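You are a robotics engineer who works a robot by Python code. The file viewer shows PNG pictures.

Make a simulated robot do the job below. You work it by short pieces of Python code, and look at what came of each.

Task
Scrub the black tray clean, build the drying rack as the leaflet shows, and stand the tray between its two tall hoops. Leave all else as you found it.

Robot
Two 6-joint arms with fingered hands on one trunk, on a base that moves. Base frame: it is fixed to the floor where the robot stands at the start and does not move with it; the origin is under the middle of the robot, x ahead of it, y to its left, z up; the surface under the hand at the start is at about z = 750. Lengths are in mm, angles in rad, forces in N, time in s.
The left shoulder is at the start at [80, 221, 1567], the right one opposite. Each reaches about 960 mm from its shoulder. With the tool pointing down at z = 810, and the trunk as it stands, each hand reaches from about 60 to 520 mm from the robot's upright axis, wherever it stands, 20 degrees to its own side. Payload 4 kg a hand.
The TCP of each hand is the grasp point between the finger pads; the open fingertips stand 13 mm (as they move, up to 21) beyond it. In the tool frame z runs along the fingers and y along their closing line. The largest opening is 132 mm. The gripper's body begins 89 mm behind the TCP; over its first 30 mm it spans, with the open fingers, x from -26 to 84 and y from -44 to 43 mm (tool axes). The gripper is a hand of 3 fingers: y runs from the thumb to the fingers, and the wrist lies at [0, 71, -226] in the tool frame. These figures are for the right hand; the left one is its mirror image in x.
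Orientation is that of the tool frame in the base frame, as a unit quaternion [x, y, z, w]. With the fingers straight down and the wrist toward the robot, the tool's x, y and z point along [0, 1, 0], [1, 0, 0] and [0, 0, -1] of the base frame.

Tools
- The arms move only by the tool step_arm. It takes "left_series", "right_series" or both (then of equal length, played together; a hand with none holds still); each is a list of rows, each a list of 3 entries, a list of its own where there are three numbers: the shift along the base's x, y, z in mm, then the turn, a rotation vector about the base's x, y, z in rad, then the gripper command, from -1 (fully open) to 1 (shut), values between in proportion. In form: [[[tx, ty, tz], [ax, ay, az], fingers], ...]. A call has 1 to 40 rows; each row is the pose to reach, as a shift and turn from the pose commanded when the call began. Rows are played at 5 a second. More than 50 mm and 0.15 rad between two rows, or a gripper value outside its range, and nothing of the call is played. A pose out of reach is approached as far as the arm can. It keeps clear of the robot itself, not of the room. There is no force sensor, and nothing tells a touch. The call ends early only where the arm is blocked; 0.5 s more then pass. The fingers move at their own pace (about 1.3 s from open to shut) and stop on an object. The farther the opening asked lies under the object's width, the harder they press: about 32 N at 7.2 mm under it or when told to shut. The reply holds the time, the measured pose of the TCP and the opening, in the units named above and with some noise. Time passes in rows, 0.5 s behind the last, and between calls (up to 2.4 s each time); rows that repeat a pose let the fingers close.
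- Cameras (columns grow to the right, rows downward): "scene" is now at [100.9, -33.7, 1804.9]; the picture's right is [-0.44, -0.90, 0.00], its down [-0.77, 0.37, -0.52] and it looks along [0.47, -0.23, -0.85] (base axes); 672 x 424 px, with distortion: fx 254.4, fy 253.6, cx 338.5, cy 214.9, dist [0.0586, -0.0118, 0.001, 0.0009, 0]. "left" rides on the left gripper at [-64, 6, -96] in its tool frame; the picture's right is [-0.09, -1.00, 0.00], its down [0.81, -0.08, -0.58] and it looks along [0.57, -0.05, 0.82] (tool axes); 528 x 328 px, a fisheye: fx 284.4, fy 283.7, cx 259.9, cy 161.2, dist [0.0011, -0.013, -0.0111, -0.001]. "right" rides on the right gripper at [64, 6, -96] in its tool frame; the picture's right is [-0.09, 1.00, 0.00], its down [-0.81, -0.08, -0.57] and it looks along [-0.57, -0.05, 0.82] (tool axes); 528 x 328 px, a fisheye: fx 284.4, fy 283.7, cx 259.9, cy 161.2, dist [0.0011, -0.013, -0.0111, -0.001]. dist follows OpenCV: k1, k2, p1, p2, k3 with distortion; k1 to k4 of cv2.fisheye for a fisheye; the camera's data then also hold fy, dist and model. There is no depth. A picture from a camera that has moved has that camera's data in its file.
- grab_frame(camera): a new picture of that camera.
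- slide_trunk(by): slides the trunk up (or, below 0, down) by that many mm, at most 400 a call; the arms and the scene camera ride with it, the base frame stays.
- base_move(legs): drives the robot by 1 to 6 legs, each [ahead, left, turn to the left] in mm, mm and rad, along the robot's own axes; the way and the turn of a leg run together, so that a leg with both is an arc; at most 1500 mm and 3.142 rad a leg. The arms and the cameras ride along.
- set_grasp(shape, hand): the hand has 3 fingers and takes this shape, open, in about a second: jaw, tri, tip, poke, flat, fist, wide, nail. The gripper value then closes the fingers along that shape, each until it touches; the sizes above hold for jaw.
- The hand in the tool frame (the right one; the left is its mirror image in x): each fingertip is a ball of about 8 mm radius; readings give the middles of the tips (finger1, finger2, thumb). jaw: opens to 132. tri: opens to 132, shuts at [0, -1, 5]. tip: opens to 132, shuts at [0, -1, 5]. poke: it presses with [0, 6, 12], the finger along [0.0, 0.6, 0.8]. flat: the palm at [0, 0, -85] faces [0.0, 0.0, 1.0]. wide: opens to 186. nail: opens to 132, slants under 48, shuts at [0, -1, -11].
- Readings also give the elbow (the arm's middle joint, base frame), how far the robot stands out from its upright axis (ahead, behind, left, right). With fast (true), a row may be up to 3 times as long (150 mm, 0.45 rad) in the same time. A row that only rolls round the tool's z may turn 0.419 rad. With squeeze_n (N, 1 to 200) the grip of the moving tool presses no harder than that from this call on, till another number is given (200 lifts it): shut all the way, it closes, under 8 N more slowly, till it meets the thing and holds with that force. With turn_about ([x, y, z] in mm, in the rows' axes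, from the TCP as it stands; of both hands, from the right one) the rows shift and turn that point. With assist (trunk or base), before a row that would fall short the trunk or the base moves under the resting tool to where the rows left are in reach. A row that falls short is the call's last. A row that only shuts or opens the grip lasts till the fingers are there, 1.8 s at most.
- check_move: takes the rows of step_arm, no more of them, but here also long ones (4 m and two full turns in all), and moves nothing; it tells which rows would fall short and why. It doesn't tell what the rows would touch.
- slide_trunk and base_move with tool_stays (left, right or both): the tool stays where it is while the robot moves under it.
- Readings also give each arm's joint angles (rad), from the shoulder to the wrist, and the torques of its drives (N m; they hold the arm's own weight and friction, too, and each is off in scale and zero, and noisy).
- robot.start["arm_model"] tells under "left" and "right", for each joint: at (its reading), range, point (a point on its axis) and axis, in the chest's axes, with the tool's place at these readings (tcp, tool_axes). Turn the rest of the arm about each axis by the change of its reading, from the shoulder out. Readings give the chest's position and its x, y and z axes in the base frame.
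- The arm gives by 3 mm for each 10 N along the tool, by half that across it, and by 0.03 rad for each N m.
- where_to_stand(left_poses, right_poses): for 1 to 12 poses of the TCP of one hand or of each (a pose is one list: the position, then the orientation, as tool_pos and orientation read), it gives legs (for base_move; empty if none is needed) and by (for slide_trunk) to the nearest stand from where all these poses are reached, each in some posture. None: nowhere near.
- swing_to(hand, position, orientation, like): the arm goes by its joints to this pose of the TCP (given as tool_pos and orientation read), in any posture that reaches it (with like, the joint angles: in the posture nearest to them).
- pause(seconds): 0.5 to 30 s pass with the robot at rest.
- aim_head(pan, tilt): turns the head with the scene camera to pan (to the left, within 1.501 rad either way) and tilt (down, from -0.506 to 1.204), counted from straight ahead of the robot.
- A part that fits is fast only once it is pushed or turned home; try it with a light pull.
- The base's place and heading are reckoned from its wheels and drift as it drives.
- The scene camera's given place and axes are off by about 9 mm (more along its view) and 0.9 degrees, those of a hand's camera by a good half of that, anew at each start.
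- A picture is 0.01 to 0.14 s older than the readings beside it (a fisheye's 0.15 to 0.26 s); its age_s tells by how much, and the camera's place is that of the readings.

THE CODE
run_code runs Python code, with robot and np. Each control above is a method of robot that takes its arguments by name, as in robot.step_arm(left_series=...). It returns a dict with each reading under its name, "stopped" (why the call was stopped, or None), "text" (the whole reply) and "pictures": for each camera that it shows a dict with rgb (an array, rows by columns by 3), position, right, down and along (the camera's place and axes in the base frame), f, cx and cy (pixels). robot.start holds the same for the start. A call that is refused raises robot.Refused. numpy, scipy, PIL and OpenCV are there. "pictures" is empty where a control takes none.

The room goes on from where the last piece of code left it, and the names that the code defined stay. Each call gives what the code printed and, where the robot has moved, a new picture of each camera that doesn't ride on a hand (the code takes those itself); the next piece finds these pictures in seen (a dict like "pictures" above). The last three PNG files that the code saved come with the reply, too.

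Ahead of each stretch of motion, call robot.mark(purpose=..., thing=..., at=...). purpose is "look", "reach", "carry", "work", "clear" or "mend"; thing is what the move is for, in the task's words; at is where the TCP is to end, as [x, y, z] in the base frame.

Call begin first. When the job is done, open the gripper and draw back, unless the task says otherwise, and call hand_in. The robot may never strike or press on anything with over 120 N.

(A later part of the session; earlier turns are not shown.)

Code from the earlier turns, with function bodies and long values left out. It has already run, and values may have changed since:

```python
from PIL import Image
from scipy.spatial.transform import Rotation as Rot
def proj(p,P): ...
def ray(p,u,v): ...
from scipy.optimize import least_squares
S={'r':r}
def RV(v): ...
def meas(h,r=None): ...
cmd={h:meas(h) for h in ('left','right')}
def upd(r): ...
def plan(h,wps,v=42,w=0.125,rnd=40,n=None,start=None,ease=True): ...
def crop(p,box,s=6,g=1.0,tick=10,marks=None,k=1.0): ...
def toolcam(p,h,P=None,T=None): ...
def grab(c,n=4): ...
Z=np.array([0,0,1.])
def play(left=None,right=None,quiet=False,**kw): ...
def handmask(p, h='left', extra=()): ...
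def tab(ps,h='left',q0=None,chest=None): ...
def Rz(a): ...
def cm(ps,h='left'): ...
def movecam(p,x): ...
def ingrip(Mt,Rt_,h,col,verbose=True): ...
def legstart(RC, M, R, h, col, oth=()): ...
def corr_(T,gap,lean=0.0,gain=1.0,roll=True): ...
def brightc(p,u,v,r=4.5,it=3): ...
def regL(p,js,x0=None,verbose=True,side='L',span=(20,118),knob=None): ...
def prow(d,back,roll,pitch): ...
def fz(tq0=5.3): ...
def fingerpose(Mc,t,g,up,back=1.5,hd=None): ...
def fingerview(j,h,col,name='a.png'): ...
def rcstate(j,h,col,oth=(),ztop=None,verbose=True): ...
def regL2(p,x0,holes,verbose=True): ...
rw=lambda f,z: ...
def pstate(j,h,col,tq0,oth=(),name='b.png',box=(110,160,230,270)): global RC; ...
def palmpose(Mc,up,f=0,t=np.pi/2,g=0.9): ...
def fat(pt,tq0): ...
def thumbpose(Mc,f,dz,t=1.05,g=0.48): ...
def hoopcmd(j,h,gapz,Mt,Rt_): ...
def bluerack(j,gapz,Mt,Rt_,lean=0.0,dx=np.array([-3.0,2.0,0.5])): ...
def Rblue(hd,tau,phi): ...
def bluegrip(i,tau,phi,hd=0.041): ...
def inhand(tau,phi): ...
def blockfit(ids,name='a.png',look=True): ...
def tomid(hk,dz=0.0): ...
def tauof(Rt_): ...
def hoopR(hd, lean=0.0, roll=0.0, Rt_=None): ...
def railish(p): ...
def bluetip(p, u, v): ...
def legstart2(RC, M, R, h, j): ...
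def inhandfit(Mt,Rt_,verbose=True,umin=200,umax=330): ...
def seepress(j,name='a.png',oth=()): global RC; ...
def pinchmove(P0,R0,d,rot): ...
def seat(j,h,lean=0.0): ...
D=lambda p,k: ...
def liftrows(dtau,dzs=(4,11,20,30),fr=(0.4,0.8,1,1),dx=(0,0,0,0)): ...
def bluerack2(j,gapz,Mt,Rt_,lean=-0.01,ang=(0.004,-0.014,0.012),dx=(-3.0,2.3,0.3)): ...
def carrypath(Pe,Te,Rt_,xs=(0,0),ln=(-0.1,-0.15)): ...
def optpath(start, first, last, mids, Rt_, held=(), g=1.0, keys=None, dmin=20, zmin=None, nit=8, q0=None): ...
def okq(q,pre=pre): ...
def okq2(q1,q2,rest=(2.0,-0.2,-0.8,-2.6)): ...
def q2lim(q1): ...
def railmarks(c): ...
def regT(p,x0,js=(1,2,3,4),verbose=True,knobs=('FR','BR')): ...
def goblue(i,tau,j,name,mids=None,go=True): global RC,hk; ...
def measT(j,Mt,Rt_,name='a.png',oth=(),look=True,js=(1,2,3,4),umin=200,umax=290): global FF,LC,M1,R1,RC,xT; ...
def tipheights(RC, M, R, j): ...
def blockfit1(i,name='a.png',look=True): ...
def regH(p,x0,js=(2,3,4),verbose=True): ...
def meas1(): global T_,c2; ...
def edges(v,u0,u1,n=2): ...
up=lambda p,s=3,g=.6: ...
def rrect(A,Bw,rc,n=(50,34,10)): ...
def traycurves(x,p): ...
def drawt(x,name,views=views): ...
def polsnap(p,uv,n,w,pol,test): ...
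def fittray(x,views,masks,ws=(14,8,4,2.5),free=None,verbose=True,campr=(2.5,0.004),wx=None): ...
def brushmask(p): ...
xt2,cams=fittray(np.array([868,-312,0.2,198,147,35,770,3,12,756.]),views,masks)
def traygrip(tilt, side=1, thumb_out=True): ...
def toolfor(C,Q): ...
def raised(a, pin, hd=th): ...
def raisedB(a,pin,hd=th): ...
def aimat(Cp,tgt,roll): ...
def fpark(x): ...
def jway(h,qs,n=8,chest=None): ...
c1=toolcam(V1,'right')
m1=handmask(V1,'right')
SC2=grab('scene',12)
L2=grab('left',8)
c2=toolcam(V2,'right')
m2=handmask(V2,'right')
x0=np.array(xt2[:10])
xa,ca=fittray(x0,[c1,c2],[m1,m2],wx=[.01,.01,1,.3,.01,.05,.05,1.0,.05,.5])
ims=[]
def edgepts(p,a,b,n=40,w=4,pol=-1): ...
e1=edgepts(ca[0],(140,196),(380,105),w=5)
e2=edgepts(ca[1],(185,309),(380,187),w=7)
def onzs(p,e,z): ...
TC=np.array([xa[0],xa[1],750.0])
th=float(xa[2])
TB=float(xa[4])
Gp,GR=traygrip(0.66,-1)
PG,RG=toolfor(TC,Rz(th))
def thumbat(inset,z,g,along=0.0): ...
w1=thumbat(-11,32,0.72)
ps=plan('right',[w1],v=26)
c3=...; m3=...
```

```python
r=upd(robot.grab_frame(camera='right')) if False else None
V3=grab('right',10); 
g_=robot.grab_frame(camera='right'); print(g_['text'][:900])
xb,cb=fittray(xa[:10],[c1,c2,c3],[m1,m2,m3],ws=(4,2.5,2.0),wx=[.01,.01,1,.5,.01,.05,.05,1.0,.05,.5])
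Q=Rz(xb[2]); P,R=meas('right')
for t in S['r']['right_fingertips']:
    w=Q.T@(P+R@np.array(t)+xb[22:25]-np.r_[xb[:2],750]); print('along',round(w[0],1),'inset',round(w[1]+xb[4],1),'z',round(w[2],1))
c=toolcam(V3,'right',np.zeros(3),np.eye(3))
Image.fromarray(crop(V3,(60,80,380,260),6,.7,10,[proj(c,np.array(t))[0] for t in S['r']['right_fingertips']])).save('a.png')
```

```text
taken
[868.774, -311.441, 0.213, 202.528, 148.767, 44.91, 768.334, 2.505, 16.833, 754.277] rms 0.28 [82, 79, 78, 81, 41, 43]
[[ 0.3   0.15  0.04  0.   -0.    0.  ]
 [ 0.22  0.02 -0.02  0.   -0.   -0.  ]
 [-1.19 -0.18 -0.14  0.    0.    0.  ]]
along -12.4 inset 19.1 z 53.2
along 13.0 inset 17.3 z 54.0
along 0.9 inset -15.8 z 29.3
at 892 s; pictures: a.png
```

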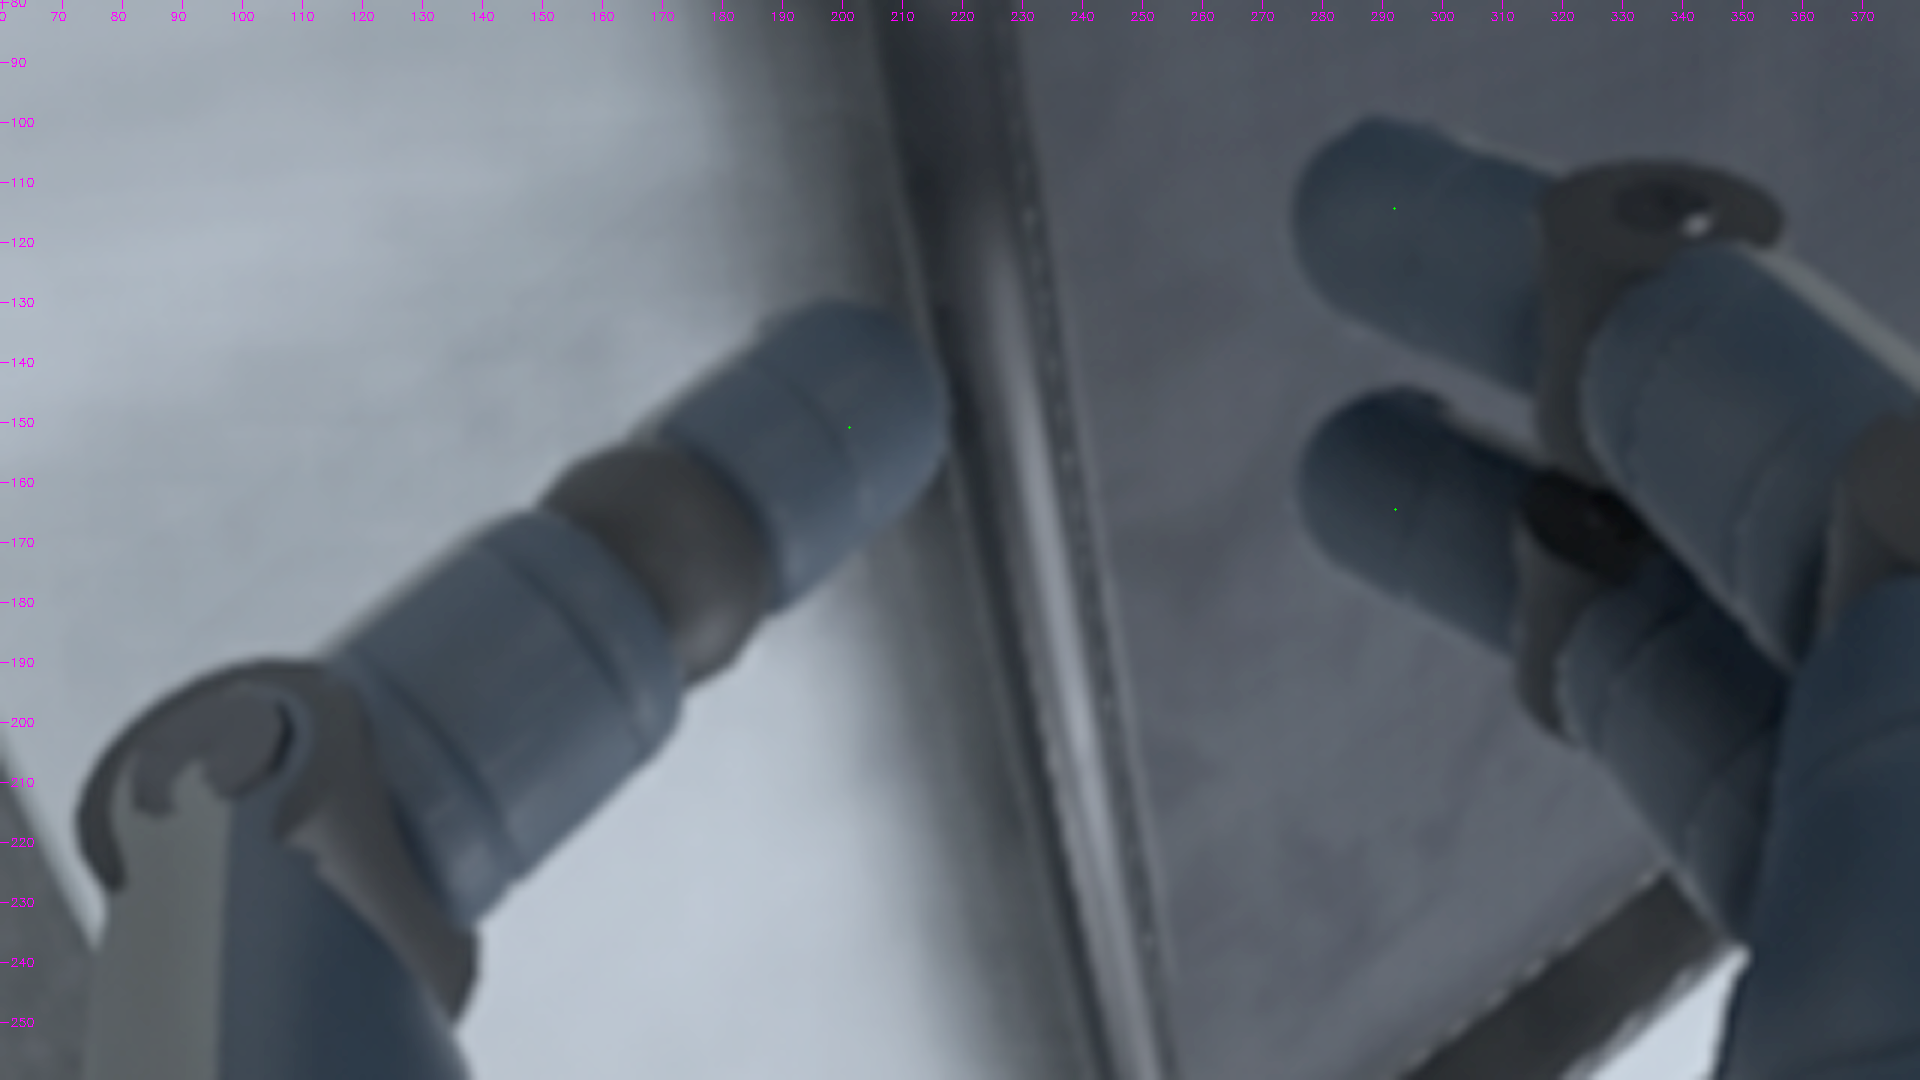

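```python
Q=Rz(xb[2]); P0,R0=cmd['right']
ps=[(P0+Q@np.array([0,a,b]),R0,0.72) for a,b in [(1,-7),(2.3,-15),(3.8,-19.6),(8,-20.9),(13,-20.9),(15.8,-20.9)]]
print(cm(ps,'right'))
play(right=ps)
V4=grab('right',10); c4=toolcam(V4,'right'); m4=handmask(V4,'right'); print(S['r']['right_fingertips'])
P,R=meas('right')
for t in S['r']['right_fingertips']:
    w=Q.T@(P+R@np.array(t)+xb[22:25]-np.r_[xb[:2],750]); print('along',round(w[0],1),'inset',round(w[1]+xb[4]+2.5,1),'z',round(w[2],1))
c4m=movecam(c4,xb[22:28]); o,f_,vh=traycurves(xb,c4m)
Image.fromarray(crop(c4,(0,0,528,328),3.5,.7,20,list(proj(c4m,o))+list(proj(c4m,f_)))).save('a.png')
```

```text
every row is in reach
right t 893.8 pos [ 898.2 -443.7  773.1] err [ 0.32 -0.77 -1.89] rot [-0.001, 0.002, -0.002] gap 18.6 q [ 0.34  0.71  0.    0.84 -0.03 -1.52 -2.39] tq [-1.85 20.32  0.49  6.97  0.15 -0.27 -0.05]
[[12.0, 17.6, 5.0], [-12.0, 18.5, 5.0], [-0.2, -18.5, 3.6]]
along -12.4 inset 32.9 z 29.8
along 11.6 inset 33.5 z 30.3
along -0.3 inset 3.4 z 8.8
at 894 s; pictures: scene, a.png
```

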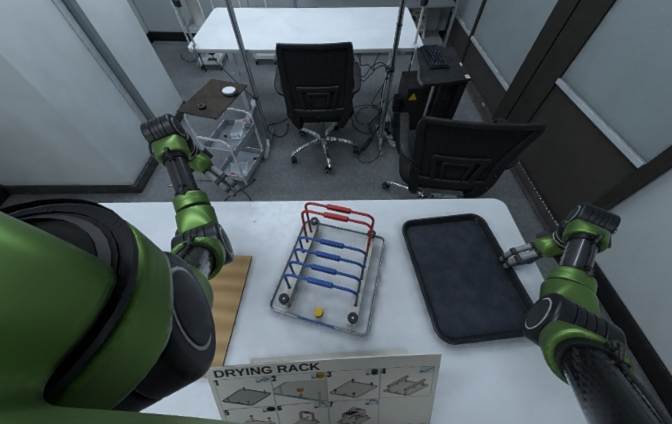

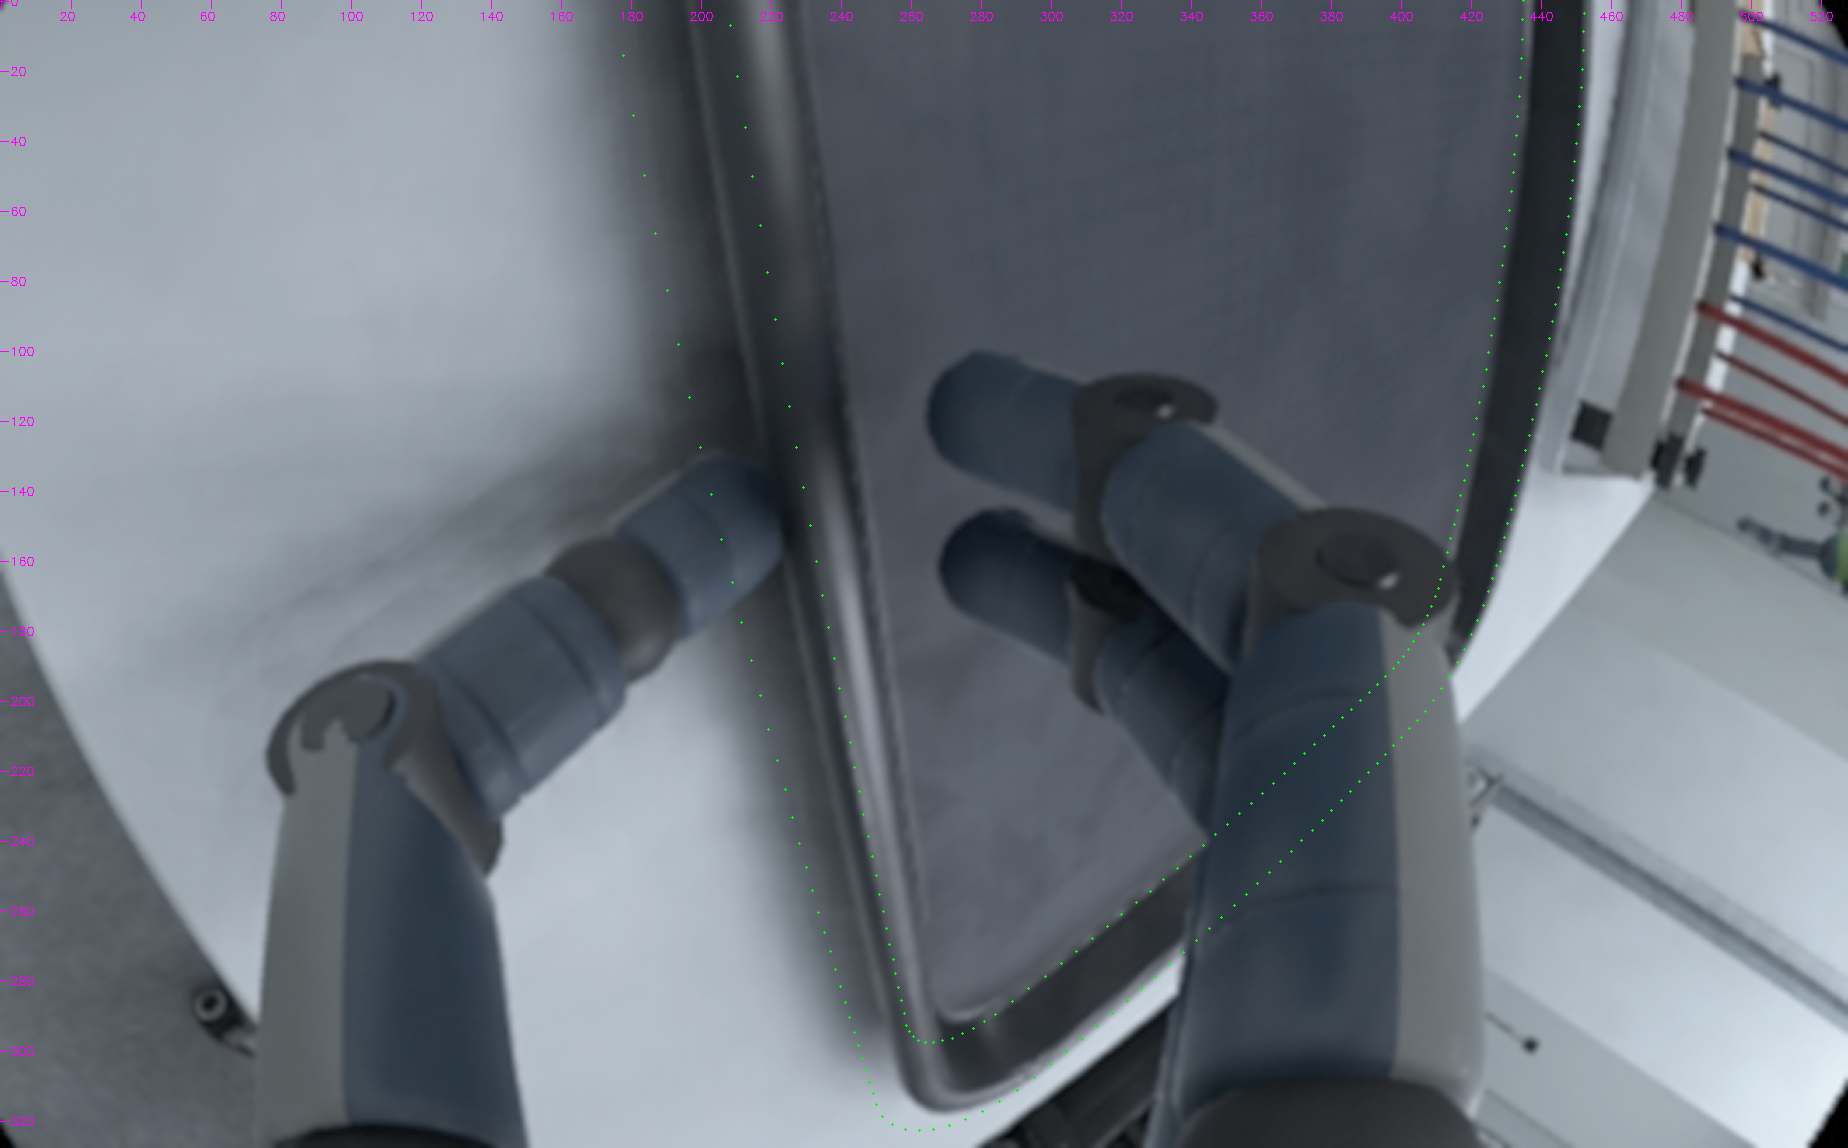

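```python
TS=dict(A=float(xb[3]-1.6),Bw=float(xb[4]),rc=float(xb[5]),z1=float(xb[6]-750),rb=float(xb[7]),d=float(xb[8]),z0=float(xb[9]-750))
TS['A']=float(xb[3]); print(TS)
def tcurves(C,Q,p,n=(50,34,10)):
    P,N=rrect(TS['A'],TS['Bw'],TS['rc'],n); up=Q[:,2]; Pw=C+P@Q.T; N=N@Q.T; Cc=Pw+up*TS['z1']; T=np.cross(up,N)
    v=Cc-p['position']; nn=np.cross(T,v); nn/=np.linalg.norm(nn,axis=1)[:,None]; s=np.sign((nn*N).sum(1))
    return Cc+TS['rb']*nn*s[:,None],Pw-N*TS['d']+up*TS['z0'],(v*N).sum(1)/np.linalg.norm(v-T*(v*T).sum(1)[:,None],axis=1)
def tpose(C0,Q0,vs,ms,ws=(10,6,4,2.5),wx=(.02,.02,.02,2,2,2),verbose=True,lo_=110,floor=True):
    x=np.zeros(6); pose=lambda x:(C0+Q0@x[:3],Q0@RV(x[3:6]))
    for w in ws:
        obs=[]
        for k,c in enumerate(vs):
            C,Q=pose(x); o,f_,vh=tcurves(C,Q,c)
            for ci,Cv in enumerate((o,f_)):
                uv=proj(c,Cv); t=np.roll(uv,-1,0)-np.roll(uv,1,0); t/=np.linalg.norm(t,axis=1)[:,None]; n=np.c_[t[:,1],-t[:,0]]; rad=Cv-C; rad-=np.outer(rad@Q[:,2],Q[:,2]); n*=np.sign((n*(proj(c,Cv+0.01*rad)-uv)).sum(1))[:,None]
                if ci==0: e,ok=polsnap(c,uv,n,w,1,lambda a,b,g:(a<lo_)&(b>a+25)&(g>7))
                elif w<=4 and floor: e,ok=polsnap(c,uv,n,w,-1,lambda a,b,g:(a<lo_)&(a>b+8)&(g>3)); ok&=vh>0.25
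                else: continue
                i=np.round(e).astype(int); ok&=~ms[k][i[:,1].clip(0,ms[k].shape[0]-1),i[:,0].clip(0,ms[k].shape[1]-1)]; obs.append((k,ci,e[ok],n[ok],ok))
        def f(x):
            cv=[tcurves(*pose(x),c) for c in vs]
            return np.r_[np.concatenate([((proj(vs[k],cv[k][ci][ok])-e)*n).sum(1) for k,ci,e,n,ok in obs if ok.any()]),x*np.array(wx)]
        s=least_squares(f,x,loss='soft_l1',f_scale=0.4,x_scale='jac',max_nfev=40); x=s.x
    if verbose: print('d',np.round(x[:3],1),np.round(x[3:],4).tolist(),'rms',round(float(np.sqrt(np.mean(s.fun**2))),2),[int(o[4].sum()) for o in obs])
    return pose(x)
def tipsin(C,Q,r=None):
    r=r or S['r']; P,R=meas('right',r)
    for t in r['right_fingertips']:
        w=Q.T@(P+R@np.array(t)-C); print('  along',round(w[0],1),'inset',round(w[1]+TS['Bw']+TS['rb'],1),'z',round(w[2],1))
def tdraw(C,Q,c,box=(0,0,528,328),s=3.5,g=.7):
    o,f_,vh=tcurves(C,Q,c); return crop(c,box,s,g,20,list(proj(c,o))+list(proj(c,f_)))
V4=grab('right',12); c4=toolcam(V4,'right')
C3,Q3=tpose(np.r_[xb[:2],750],Rz(xb[2]),[c3],[m3],ws=(4,2.5,2))
C4,Q4=tpose(C3+Q3@np.array([0,8.5,0]),Q3,[c4],[m4],ws=(6,4,2.5,2)); tipsin(C4,Q4); print(Q3.T@(C4-C3))
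Image.fromarray(tdraw(C4,Q4,c4)).save('a.png')
Image.fromarray(crop(c4,(150,80,310,210),11,.5,10)).save('b.png')
```

```text
{'A': 202.52805352939023, 'Bw': 148.7674600571978, 'rc': 44.909572334481936, 'z1': 18.33434792198966, 'rb': 2.505215935877274, 'd': 16.832637892047803, 'z0': 4.277225310544054}
d [ 2.3 -0.5  0. ] [0.0006, 0.0021, 0.0031] rms 0.31 [54, 44]
d [-4.1 -0.7  1. ] [-0.0058, -0.0017, -0.0036] rms 0.36 [52, 42]
  along -9.3 inset 25.3 z 28.3
  along 14.7 inset 26.0 z 28.8
  along 2.8 inset -4.0 z 7.1
[-4.14  7.79  1.01]
at 894 s; pictures: a.png, b.png
```

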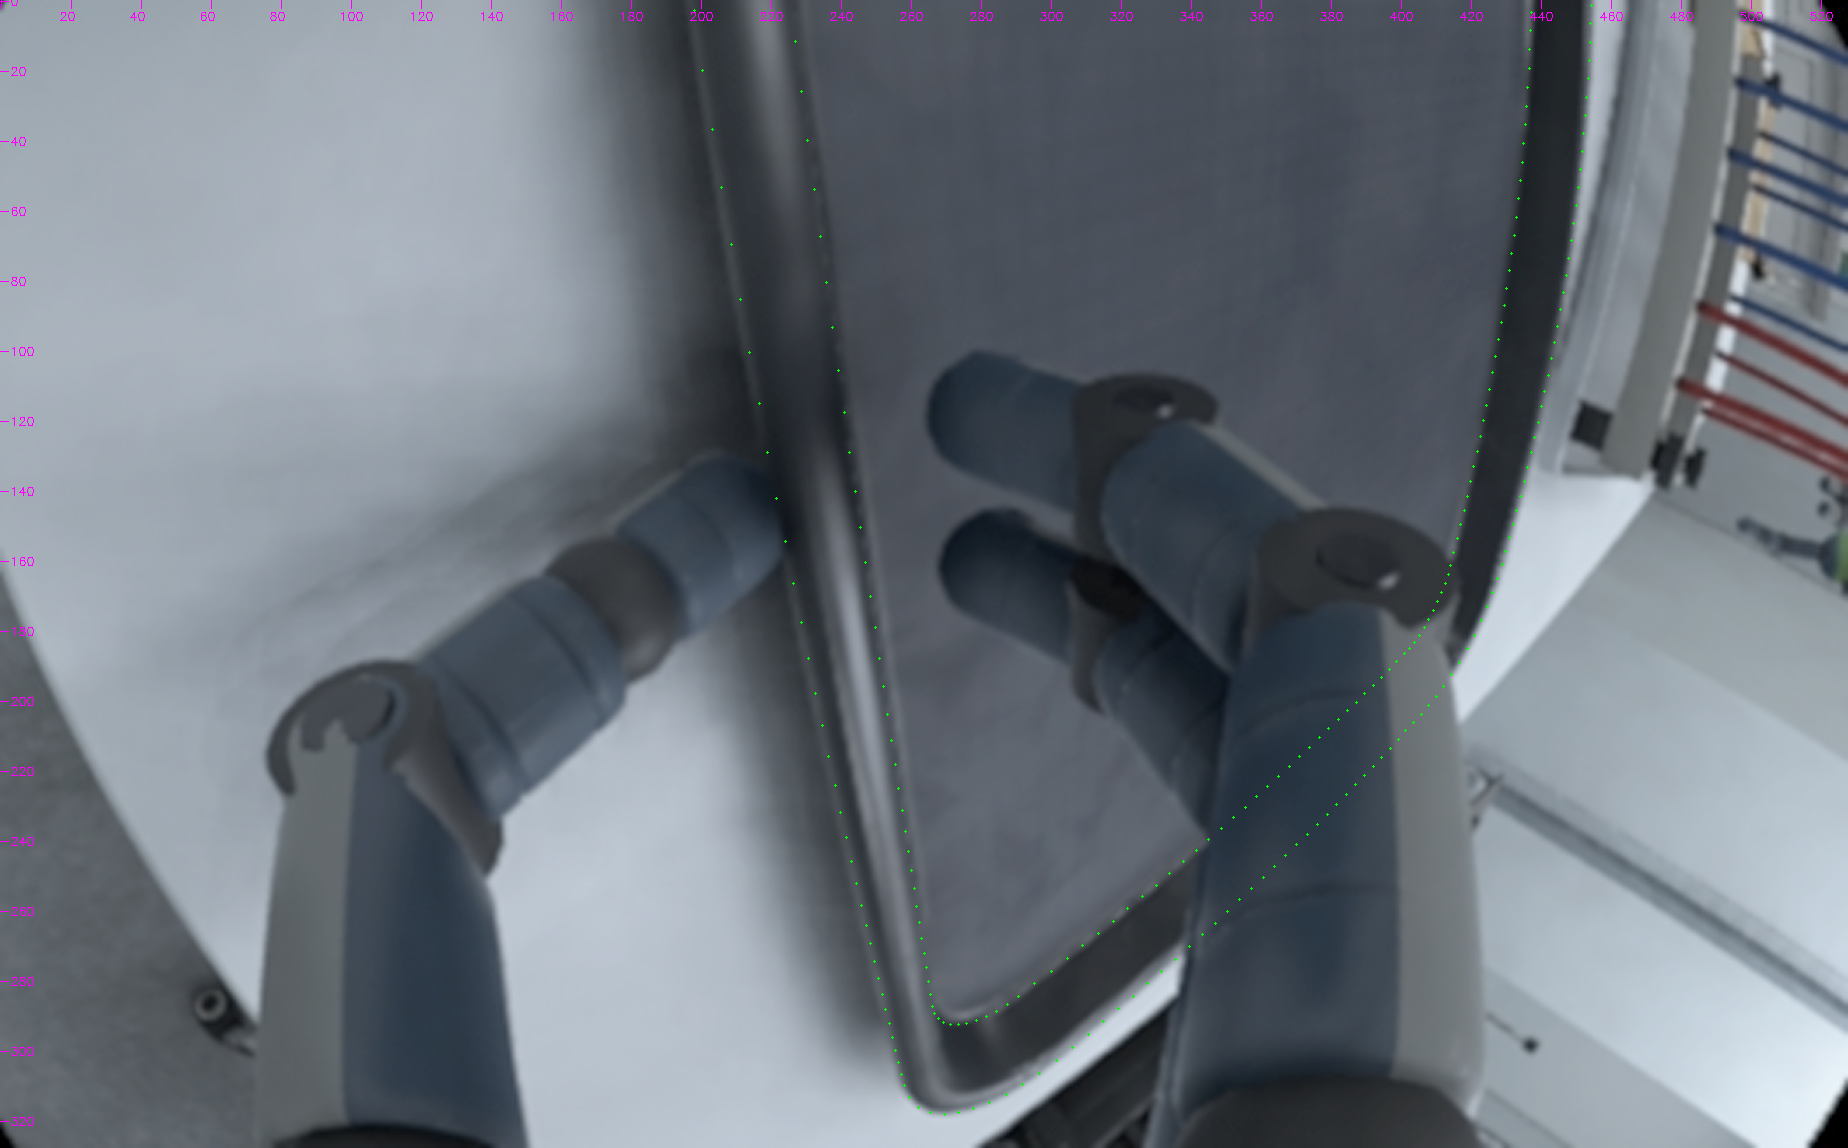

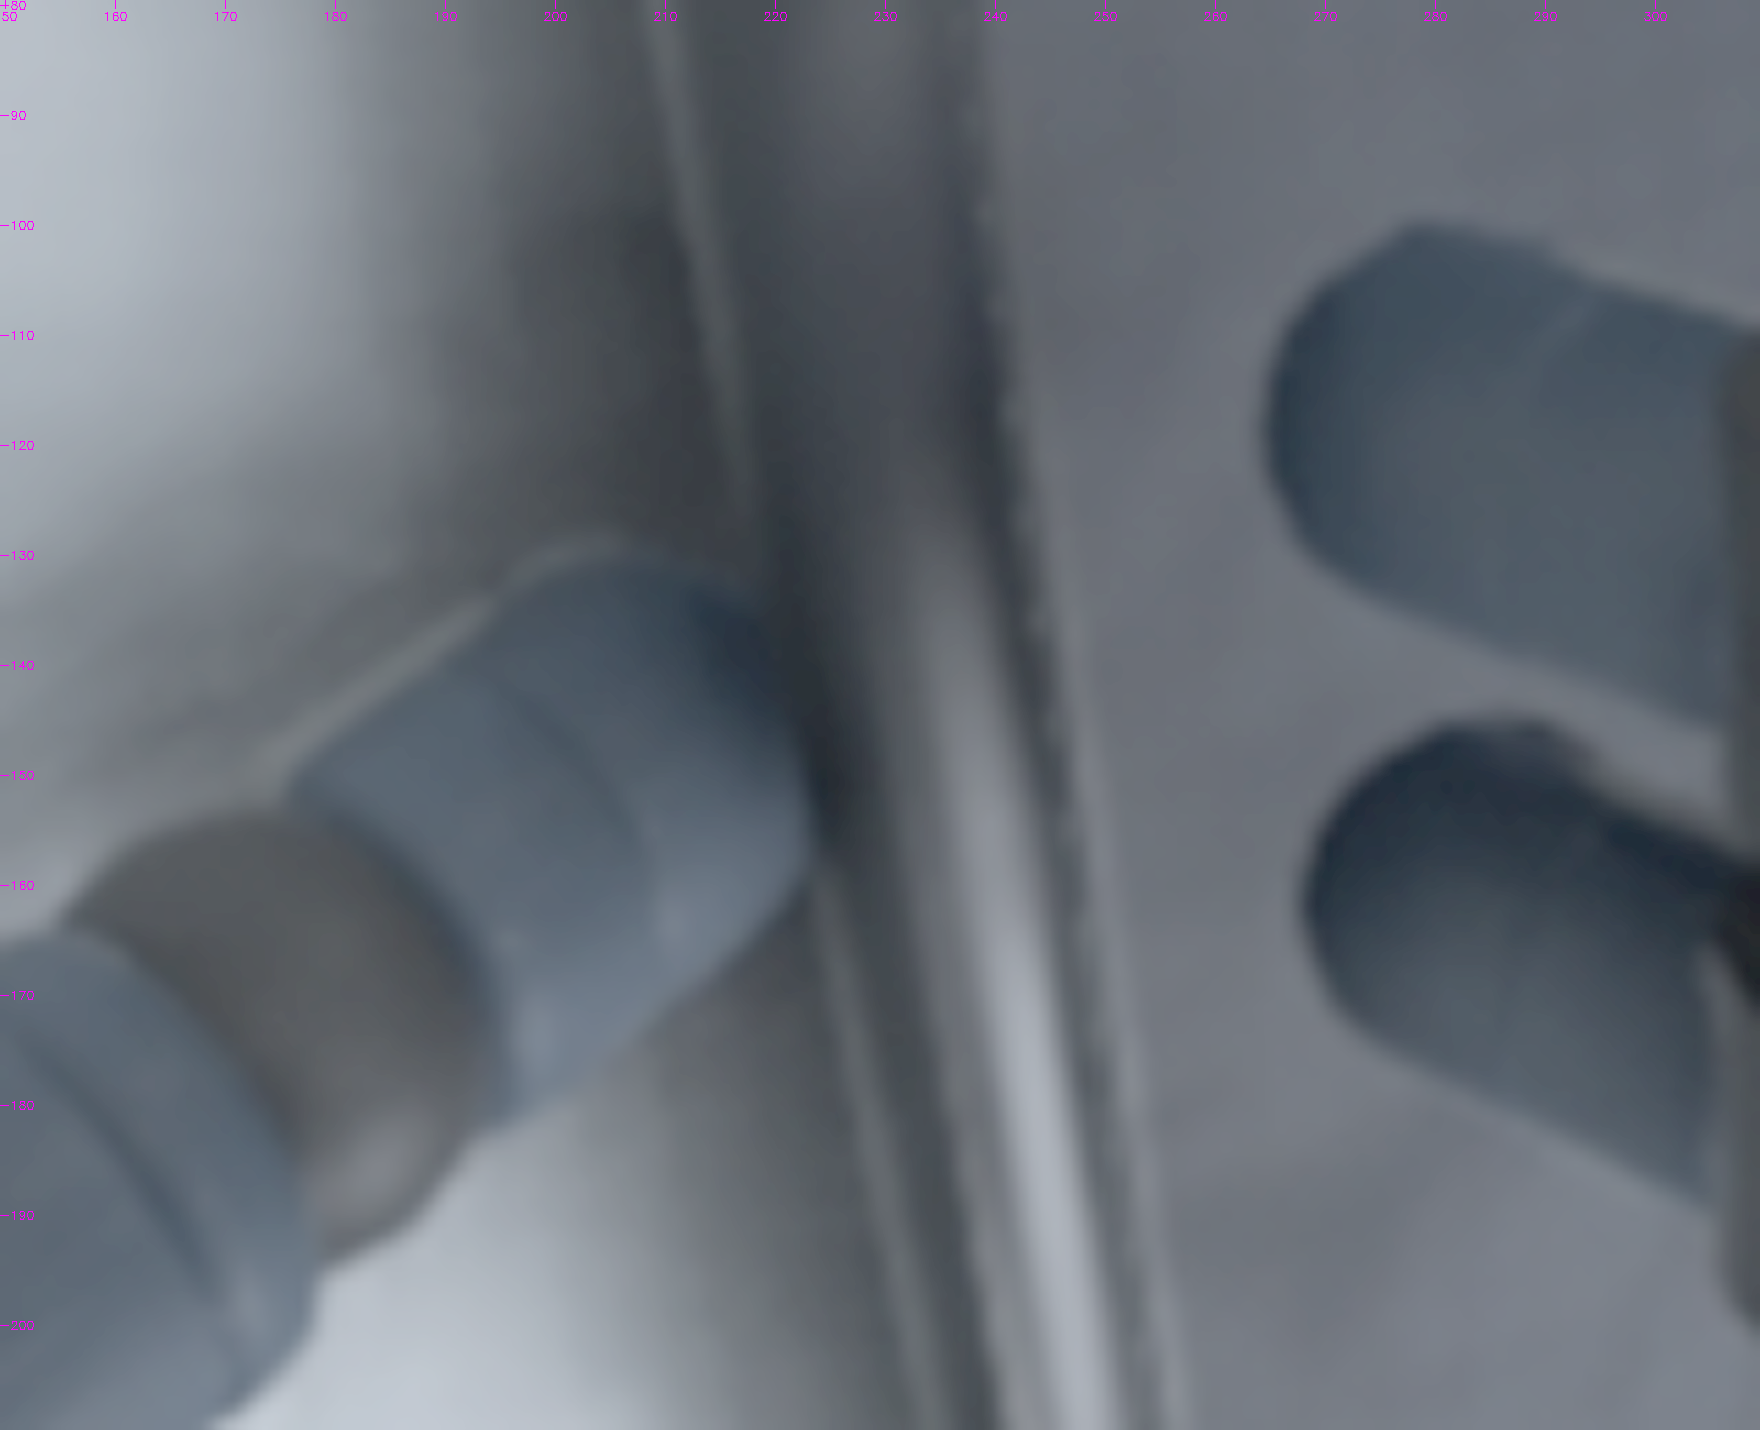

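```python
P0,R0=cmd['right']; tb=P0+R0@np.array([0,-18.0,4.0]); ax=Q4[:,0]
def about(P,R,c,rv): T=RV(rv); return c+T@(P-c),T@R
ps=[]
for a,dz in [(0.09,0),(0.21,-.2),(0.30,-.4),(0.33,-.5)]:
    P,R=about(P0,R0,tb,-ax*a); ps.append((P+Z*dz,R,0.72))
print(np.round(Q4.T@ps[-1][1],2)); tab(ps,'right'); print(cm(ps,'right'))
P,R,_=ps[-1]; Pm,Rm=meas('right'); P=P+Pm-P0
for t in S['r']['right_fingertips']:
    w=Q4.T@(P+R@np.array(t)-C4); print('  along',round(w[0],1),'inset',round(w[1]+TS['Bw']+TS['rb'],1),'z',round(w[2],1))
print(robot.start['arm_model']['right']['joints'] if 'joints' in robot.start['arm_model']['right'] else robot.start['arm_model']['right'])
```

```text
[[-1.    0.    0.  ]
 [ 0.    0.94  0.33]
 [-0.    0.33 -0.94]]
1 [ 898 -442  774] 3.35 [ 0.32  0.65  0.97 -0.09 -1.52 -2.36] 112
2 [ 897 -440  772] 3.35 [ 0.28  0.57  1.11 -0.18 -1.51 -2.33] 94
3 [ 897 -439  770] 3.35 [ 0.25  0.52  1.19 -0.25 -1.49 -2.31] 83
4 [ 897 -439  770] 3.35 [ 0.24  0.51  1.22 -0.27 -1.48 -2.3 ] 80
every row is in reach
  along -9.4 inset 30.6 z 17.3
  along 14.6 inset 31.5 z 17.6
  along 2.8 inset -3.9 z 6.8
{'at': [0.23562, 0.04974, 0.0, 1.28509, -0.16633, -2.01044, -0.25377], 'range': [[-1.8675, 1.8675], [-1.15192, 2.16421], [0.0, 0.0], [0.03491, 2.56563], [-2.86234, 2.86234], [-2.00713, 2.00713], [-3.00197, 3.00197]], 'point': [[77.2, -219.9, 104.0], [77.3, -220.0, 0.4], [83.0, -221.3, -112.0], [132.9, -233.4, -372.2], [227.9, -256.2, -434.5], [447.8, -309.0, -488.4], [403.1, -309.0, -542.3]], 'axis': [[0.0017, -0.0005, -1.0], [-0.2334, -0.9724, 0.0001], [0.0, 0.0, 0.0], [-0.2334, -0.9724, 0.0001], [0.9458, -0.2271, -0.2321], [-0.1928, -0.9679, 0.1612], [-0.639, -0.0008, -0.7692]], 'slides': [False, False, False, False, False, False, False], 'tcp': [378.2, -309.2, -714.4], 'tool_axes':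 [[-0.0003, 1.0, -0.0008], [1.0, 0.0003, 0.0049], [0.0049, -0.0008, -1.0]]}
at 894 s; pictures: scene
```

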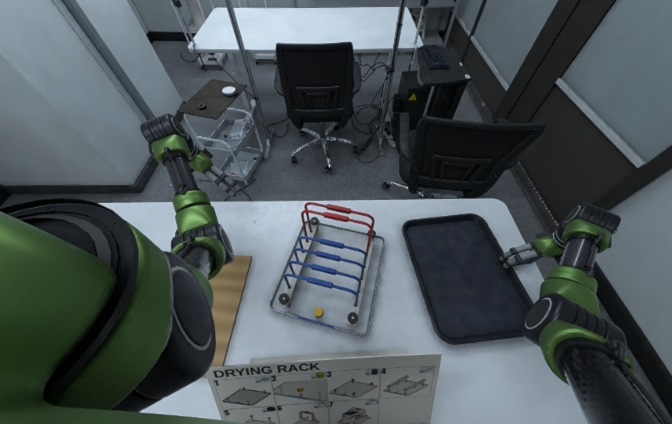

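```python
ps2=ps+[(ps[-1][0],ps[-1][1],1.0)]
play(right=ps2,squeeze_n=200)
V5=grab('right',12); c5=toolcam(V5,'right'); m5=handmask(V5,'right'); print(S['r']['right_fingertips'])
C5,Q5=tpose(C4+Q4@np.array([0,4.5,0.5]),Q4,[c5],[m5],ws=(8,5,3,2)); tipsin(C5,Q5); print(Q3.T@(C5-C3), Rot.from_matrix(Q3.T@Q5).as_rotvec().round(4).tolist())
Image.fromarray(tdraw(C5,Q5,c5)).save('a.png')
Image.fromarray(crop(c5,(160,70,320,200),11,.5,10)).save('b.png')
```

```text
right t 897.0 pos [ 897.5 -439.4  768.2] err [ 0.46 -0.34 -1.71] rot [0.009, 0.01, 0.004] gap 10.7 q [ 0.24  0.51  0.    1.21 -0.27 -1.49 -2.3 ] tq [-1.2  20.11  0.4   8.26 -0.6   0.56  0.03]
[[12.4, 7.2, 2.7], [-12.3, 6.9, 3.3], [-0.2, -12.5, 2.8]]
d [-0.9 -3.3  1.1] [-0.0118, 0.0011, -0.0002] rms 0.31 [63, 55]
  along -8.7 inset 19.0 z 13.3
  along 16.0 inset 19.1 z 12.5
  along 4.0 inset 0.7 z 6.2
[-5.05  8.97  2.57] [-0.0176, -0.0005, -0.0038]
at 897 s; pictures: scene, a.png, b.png
```

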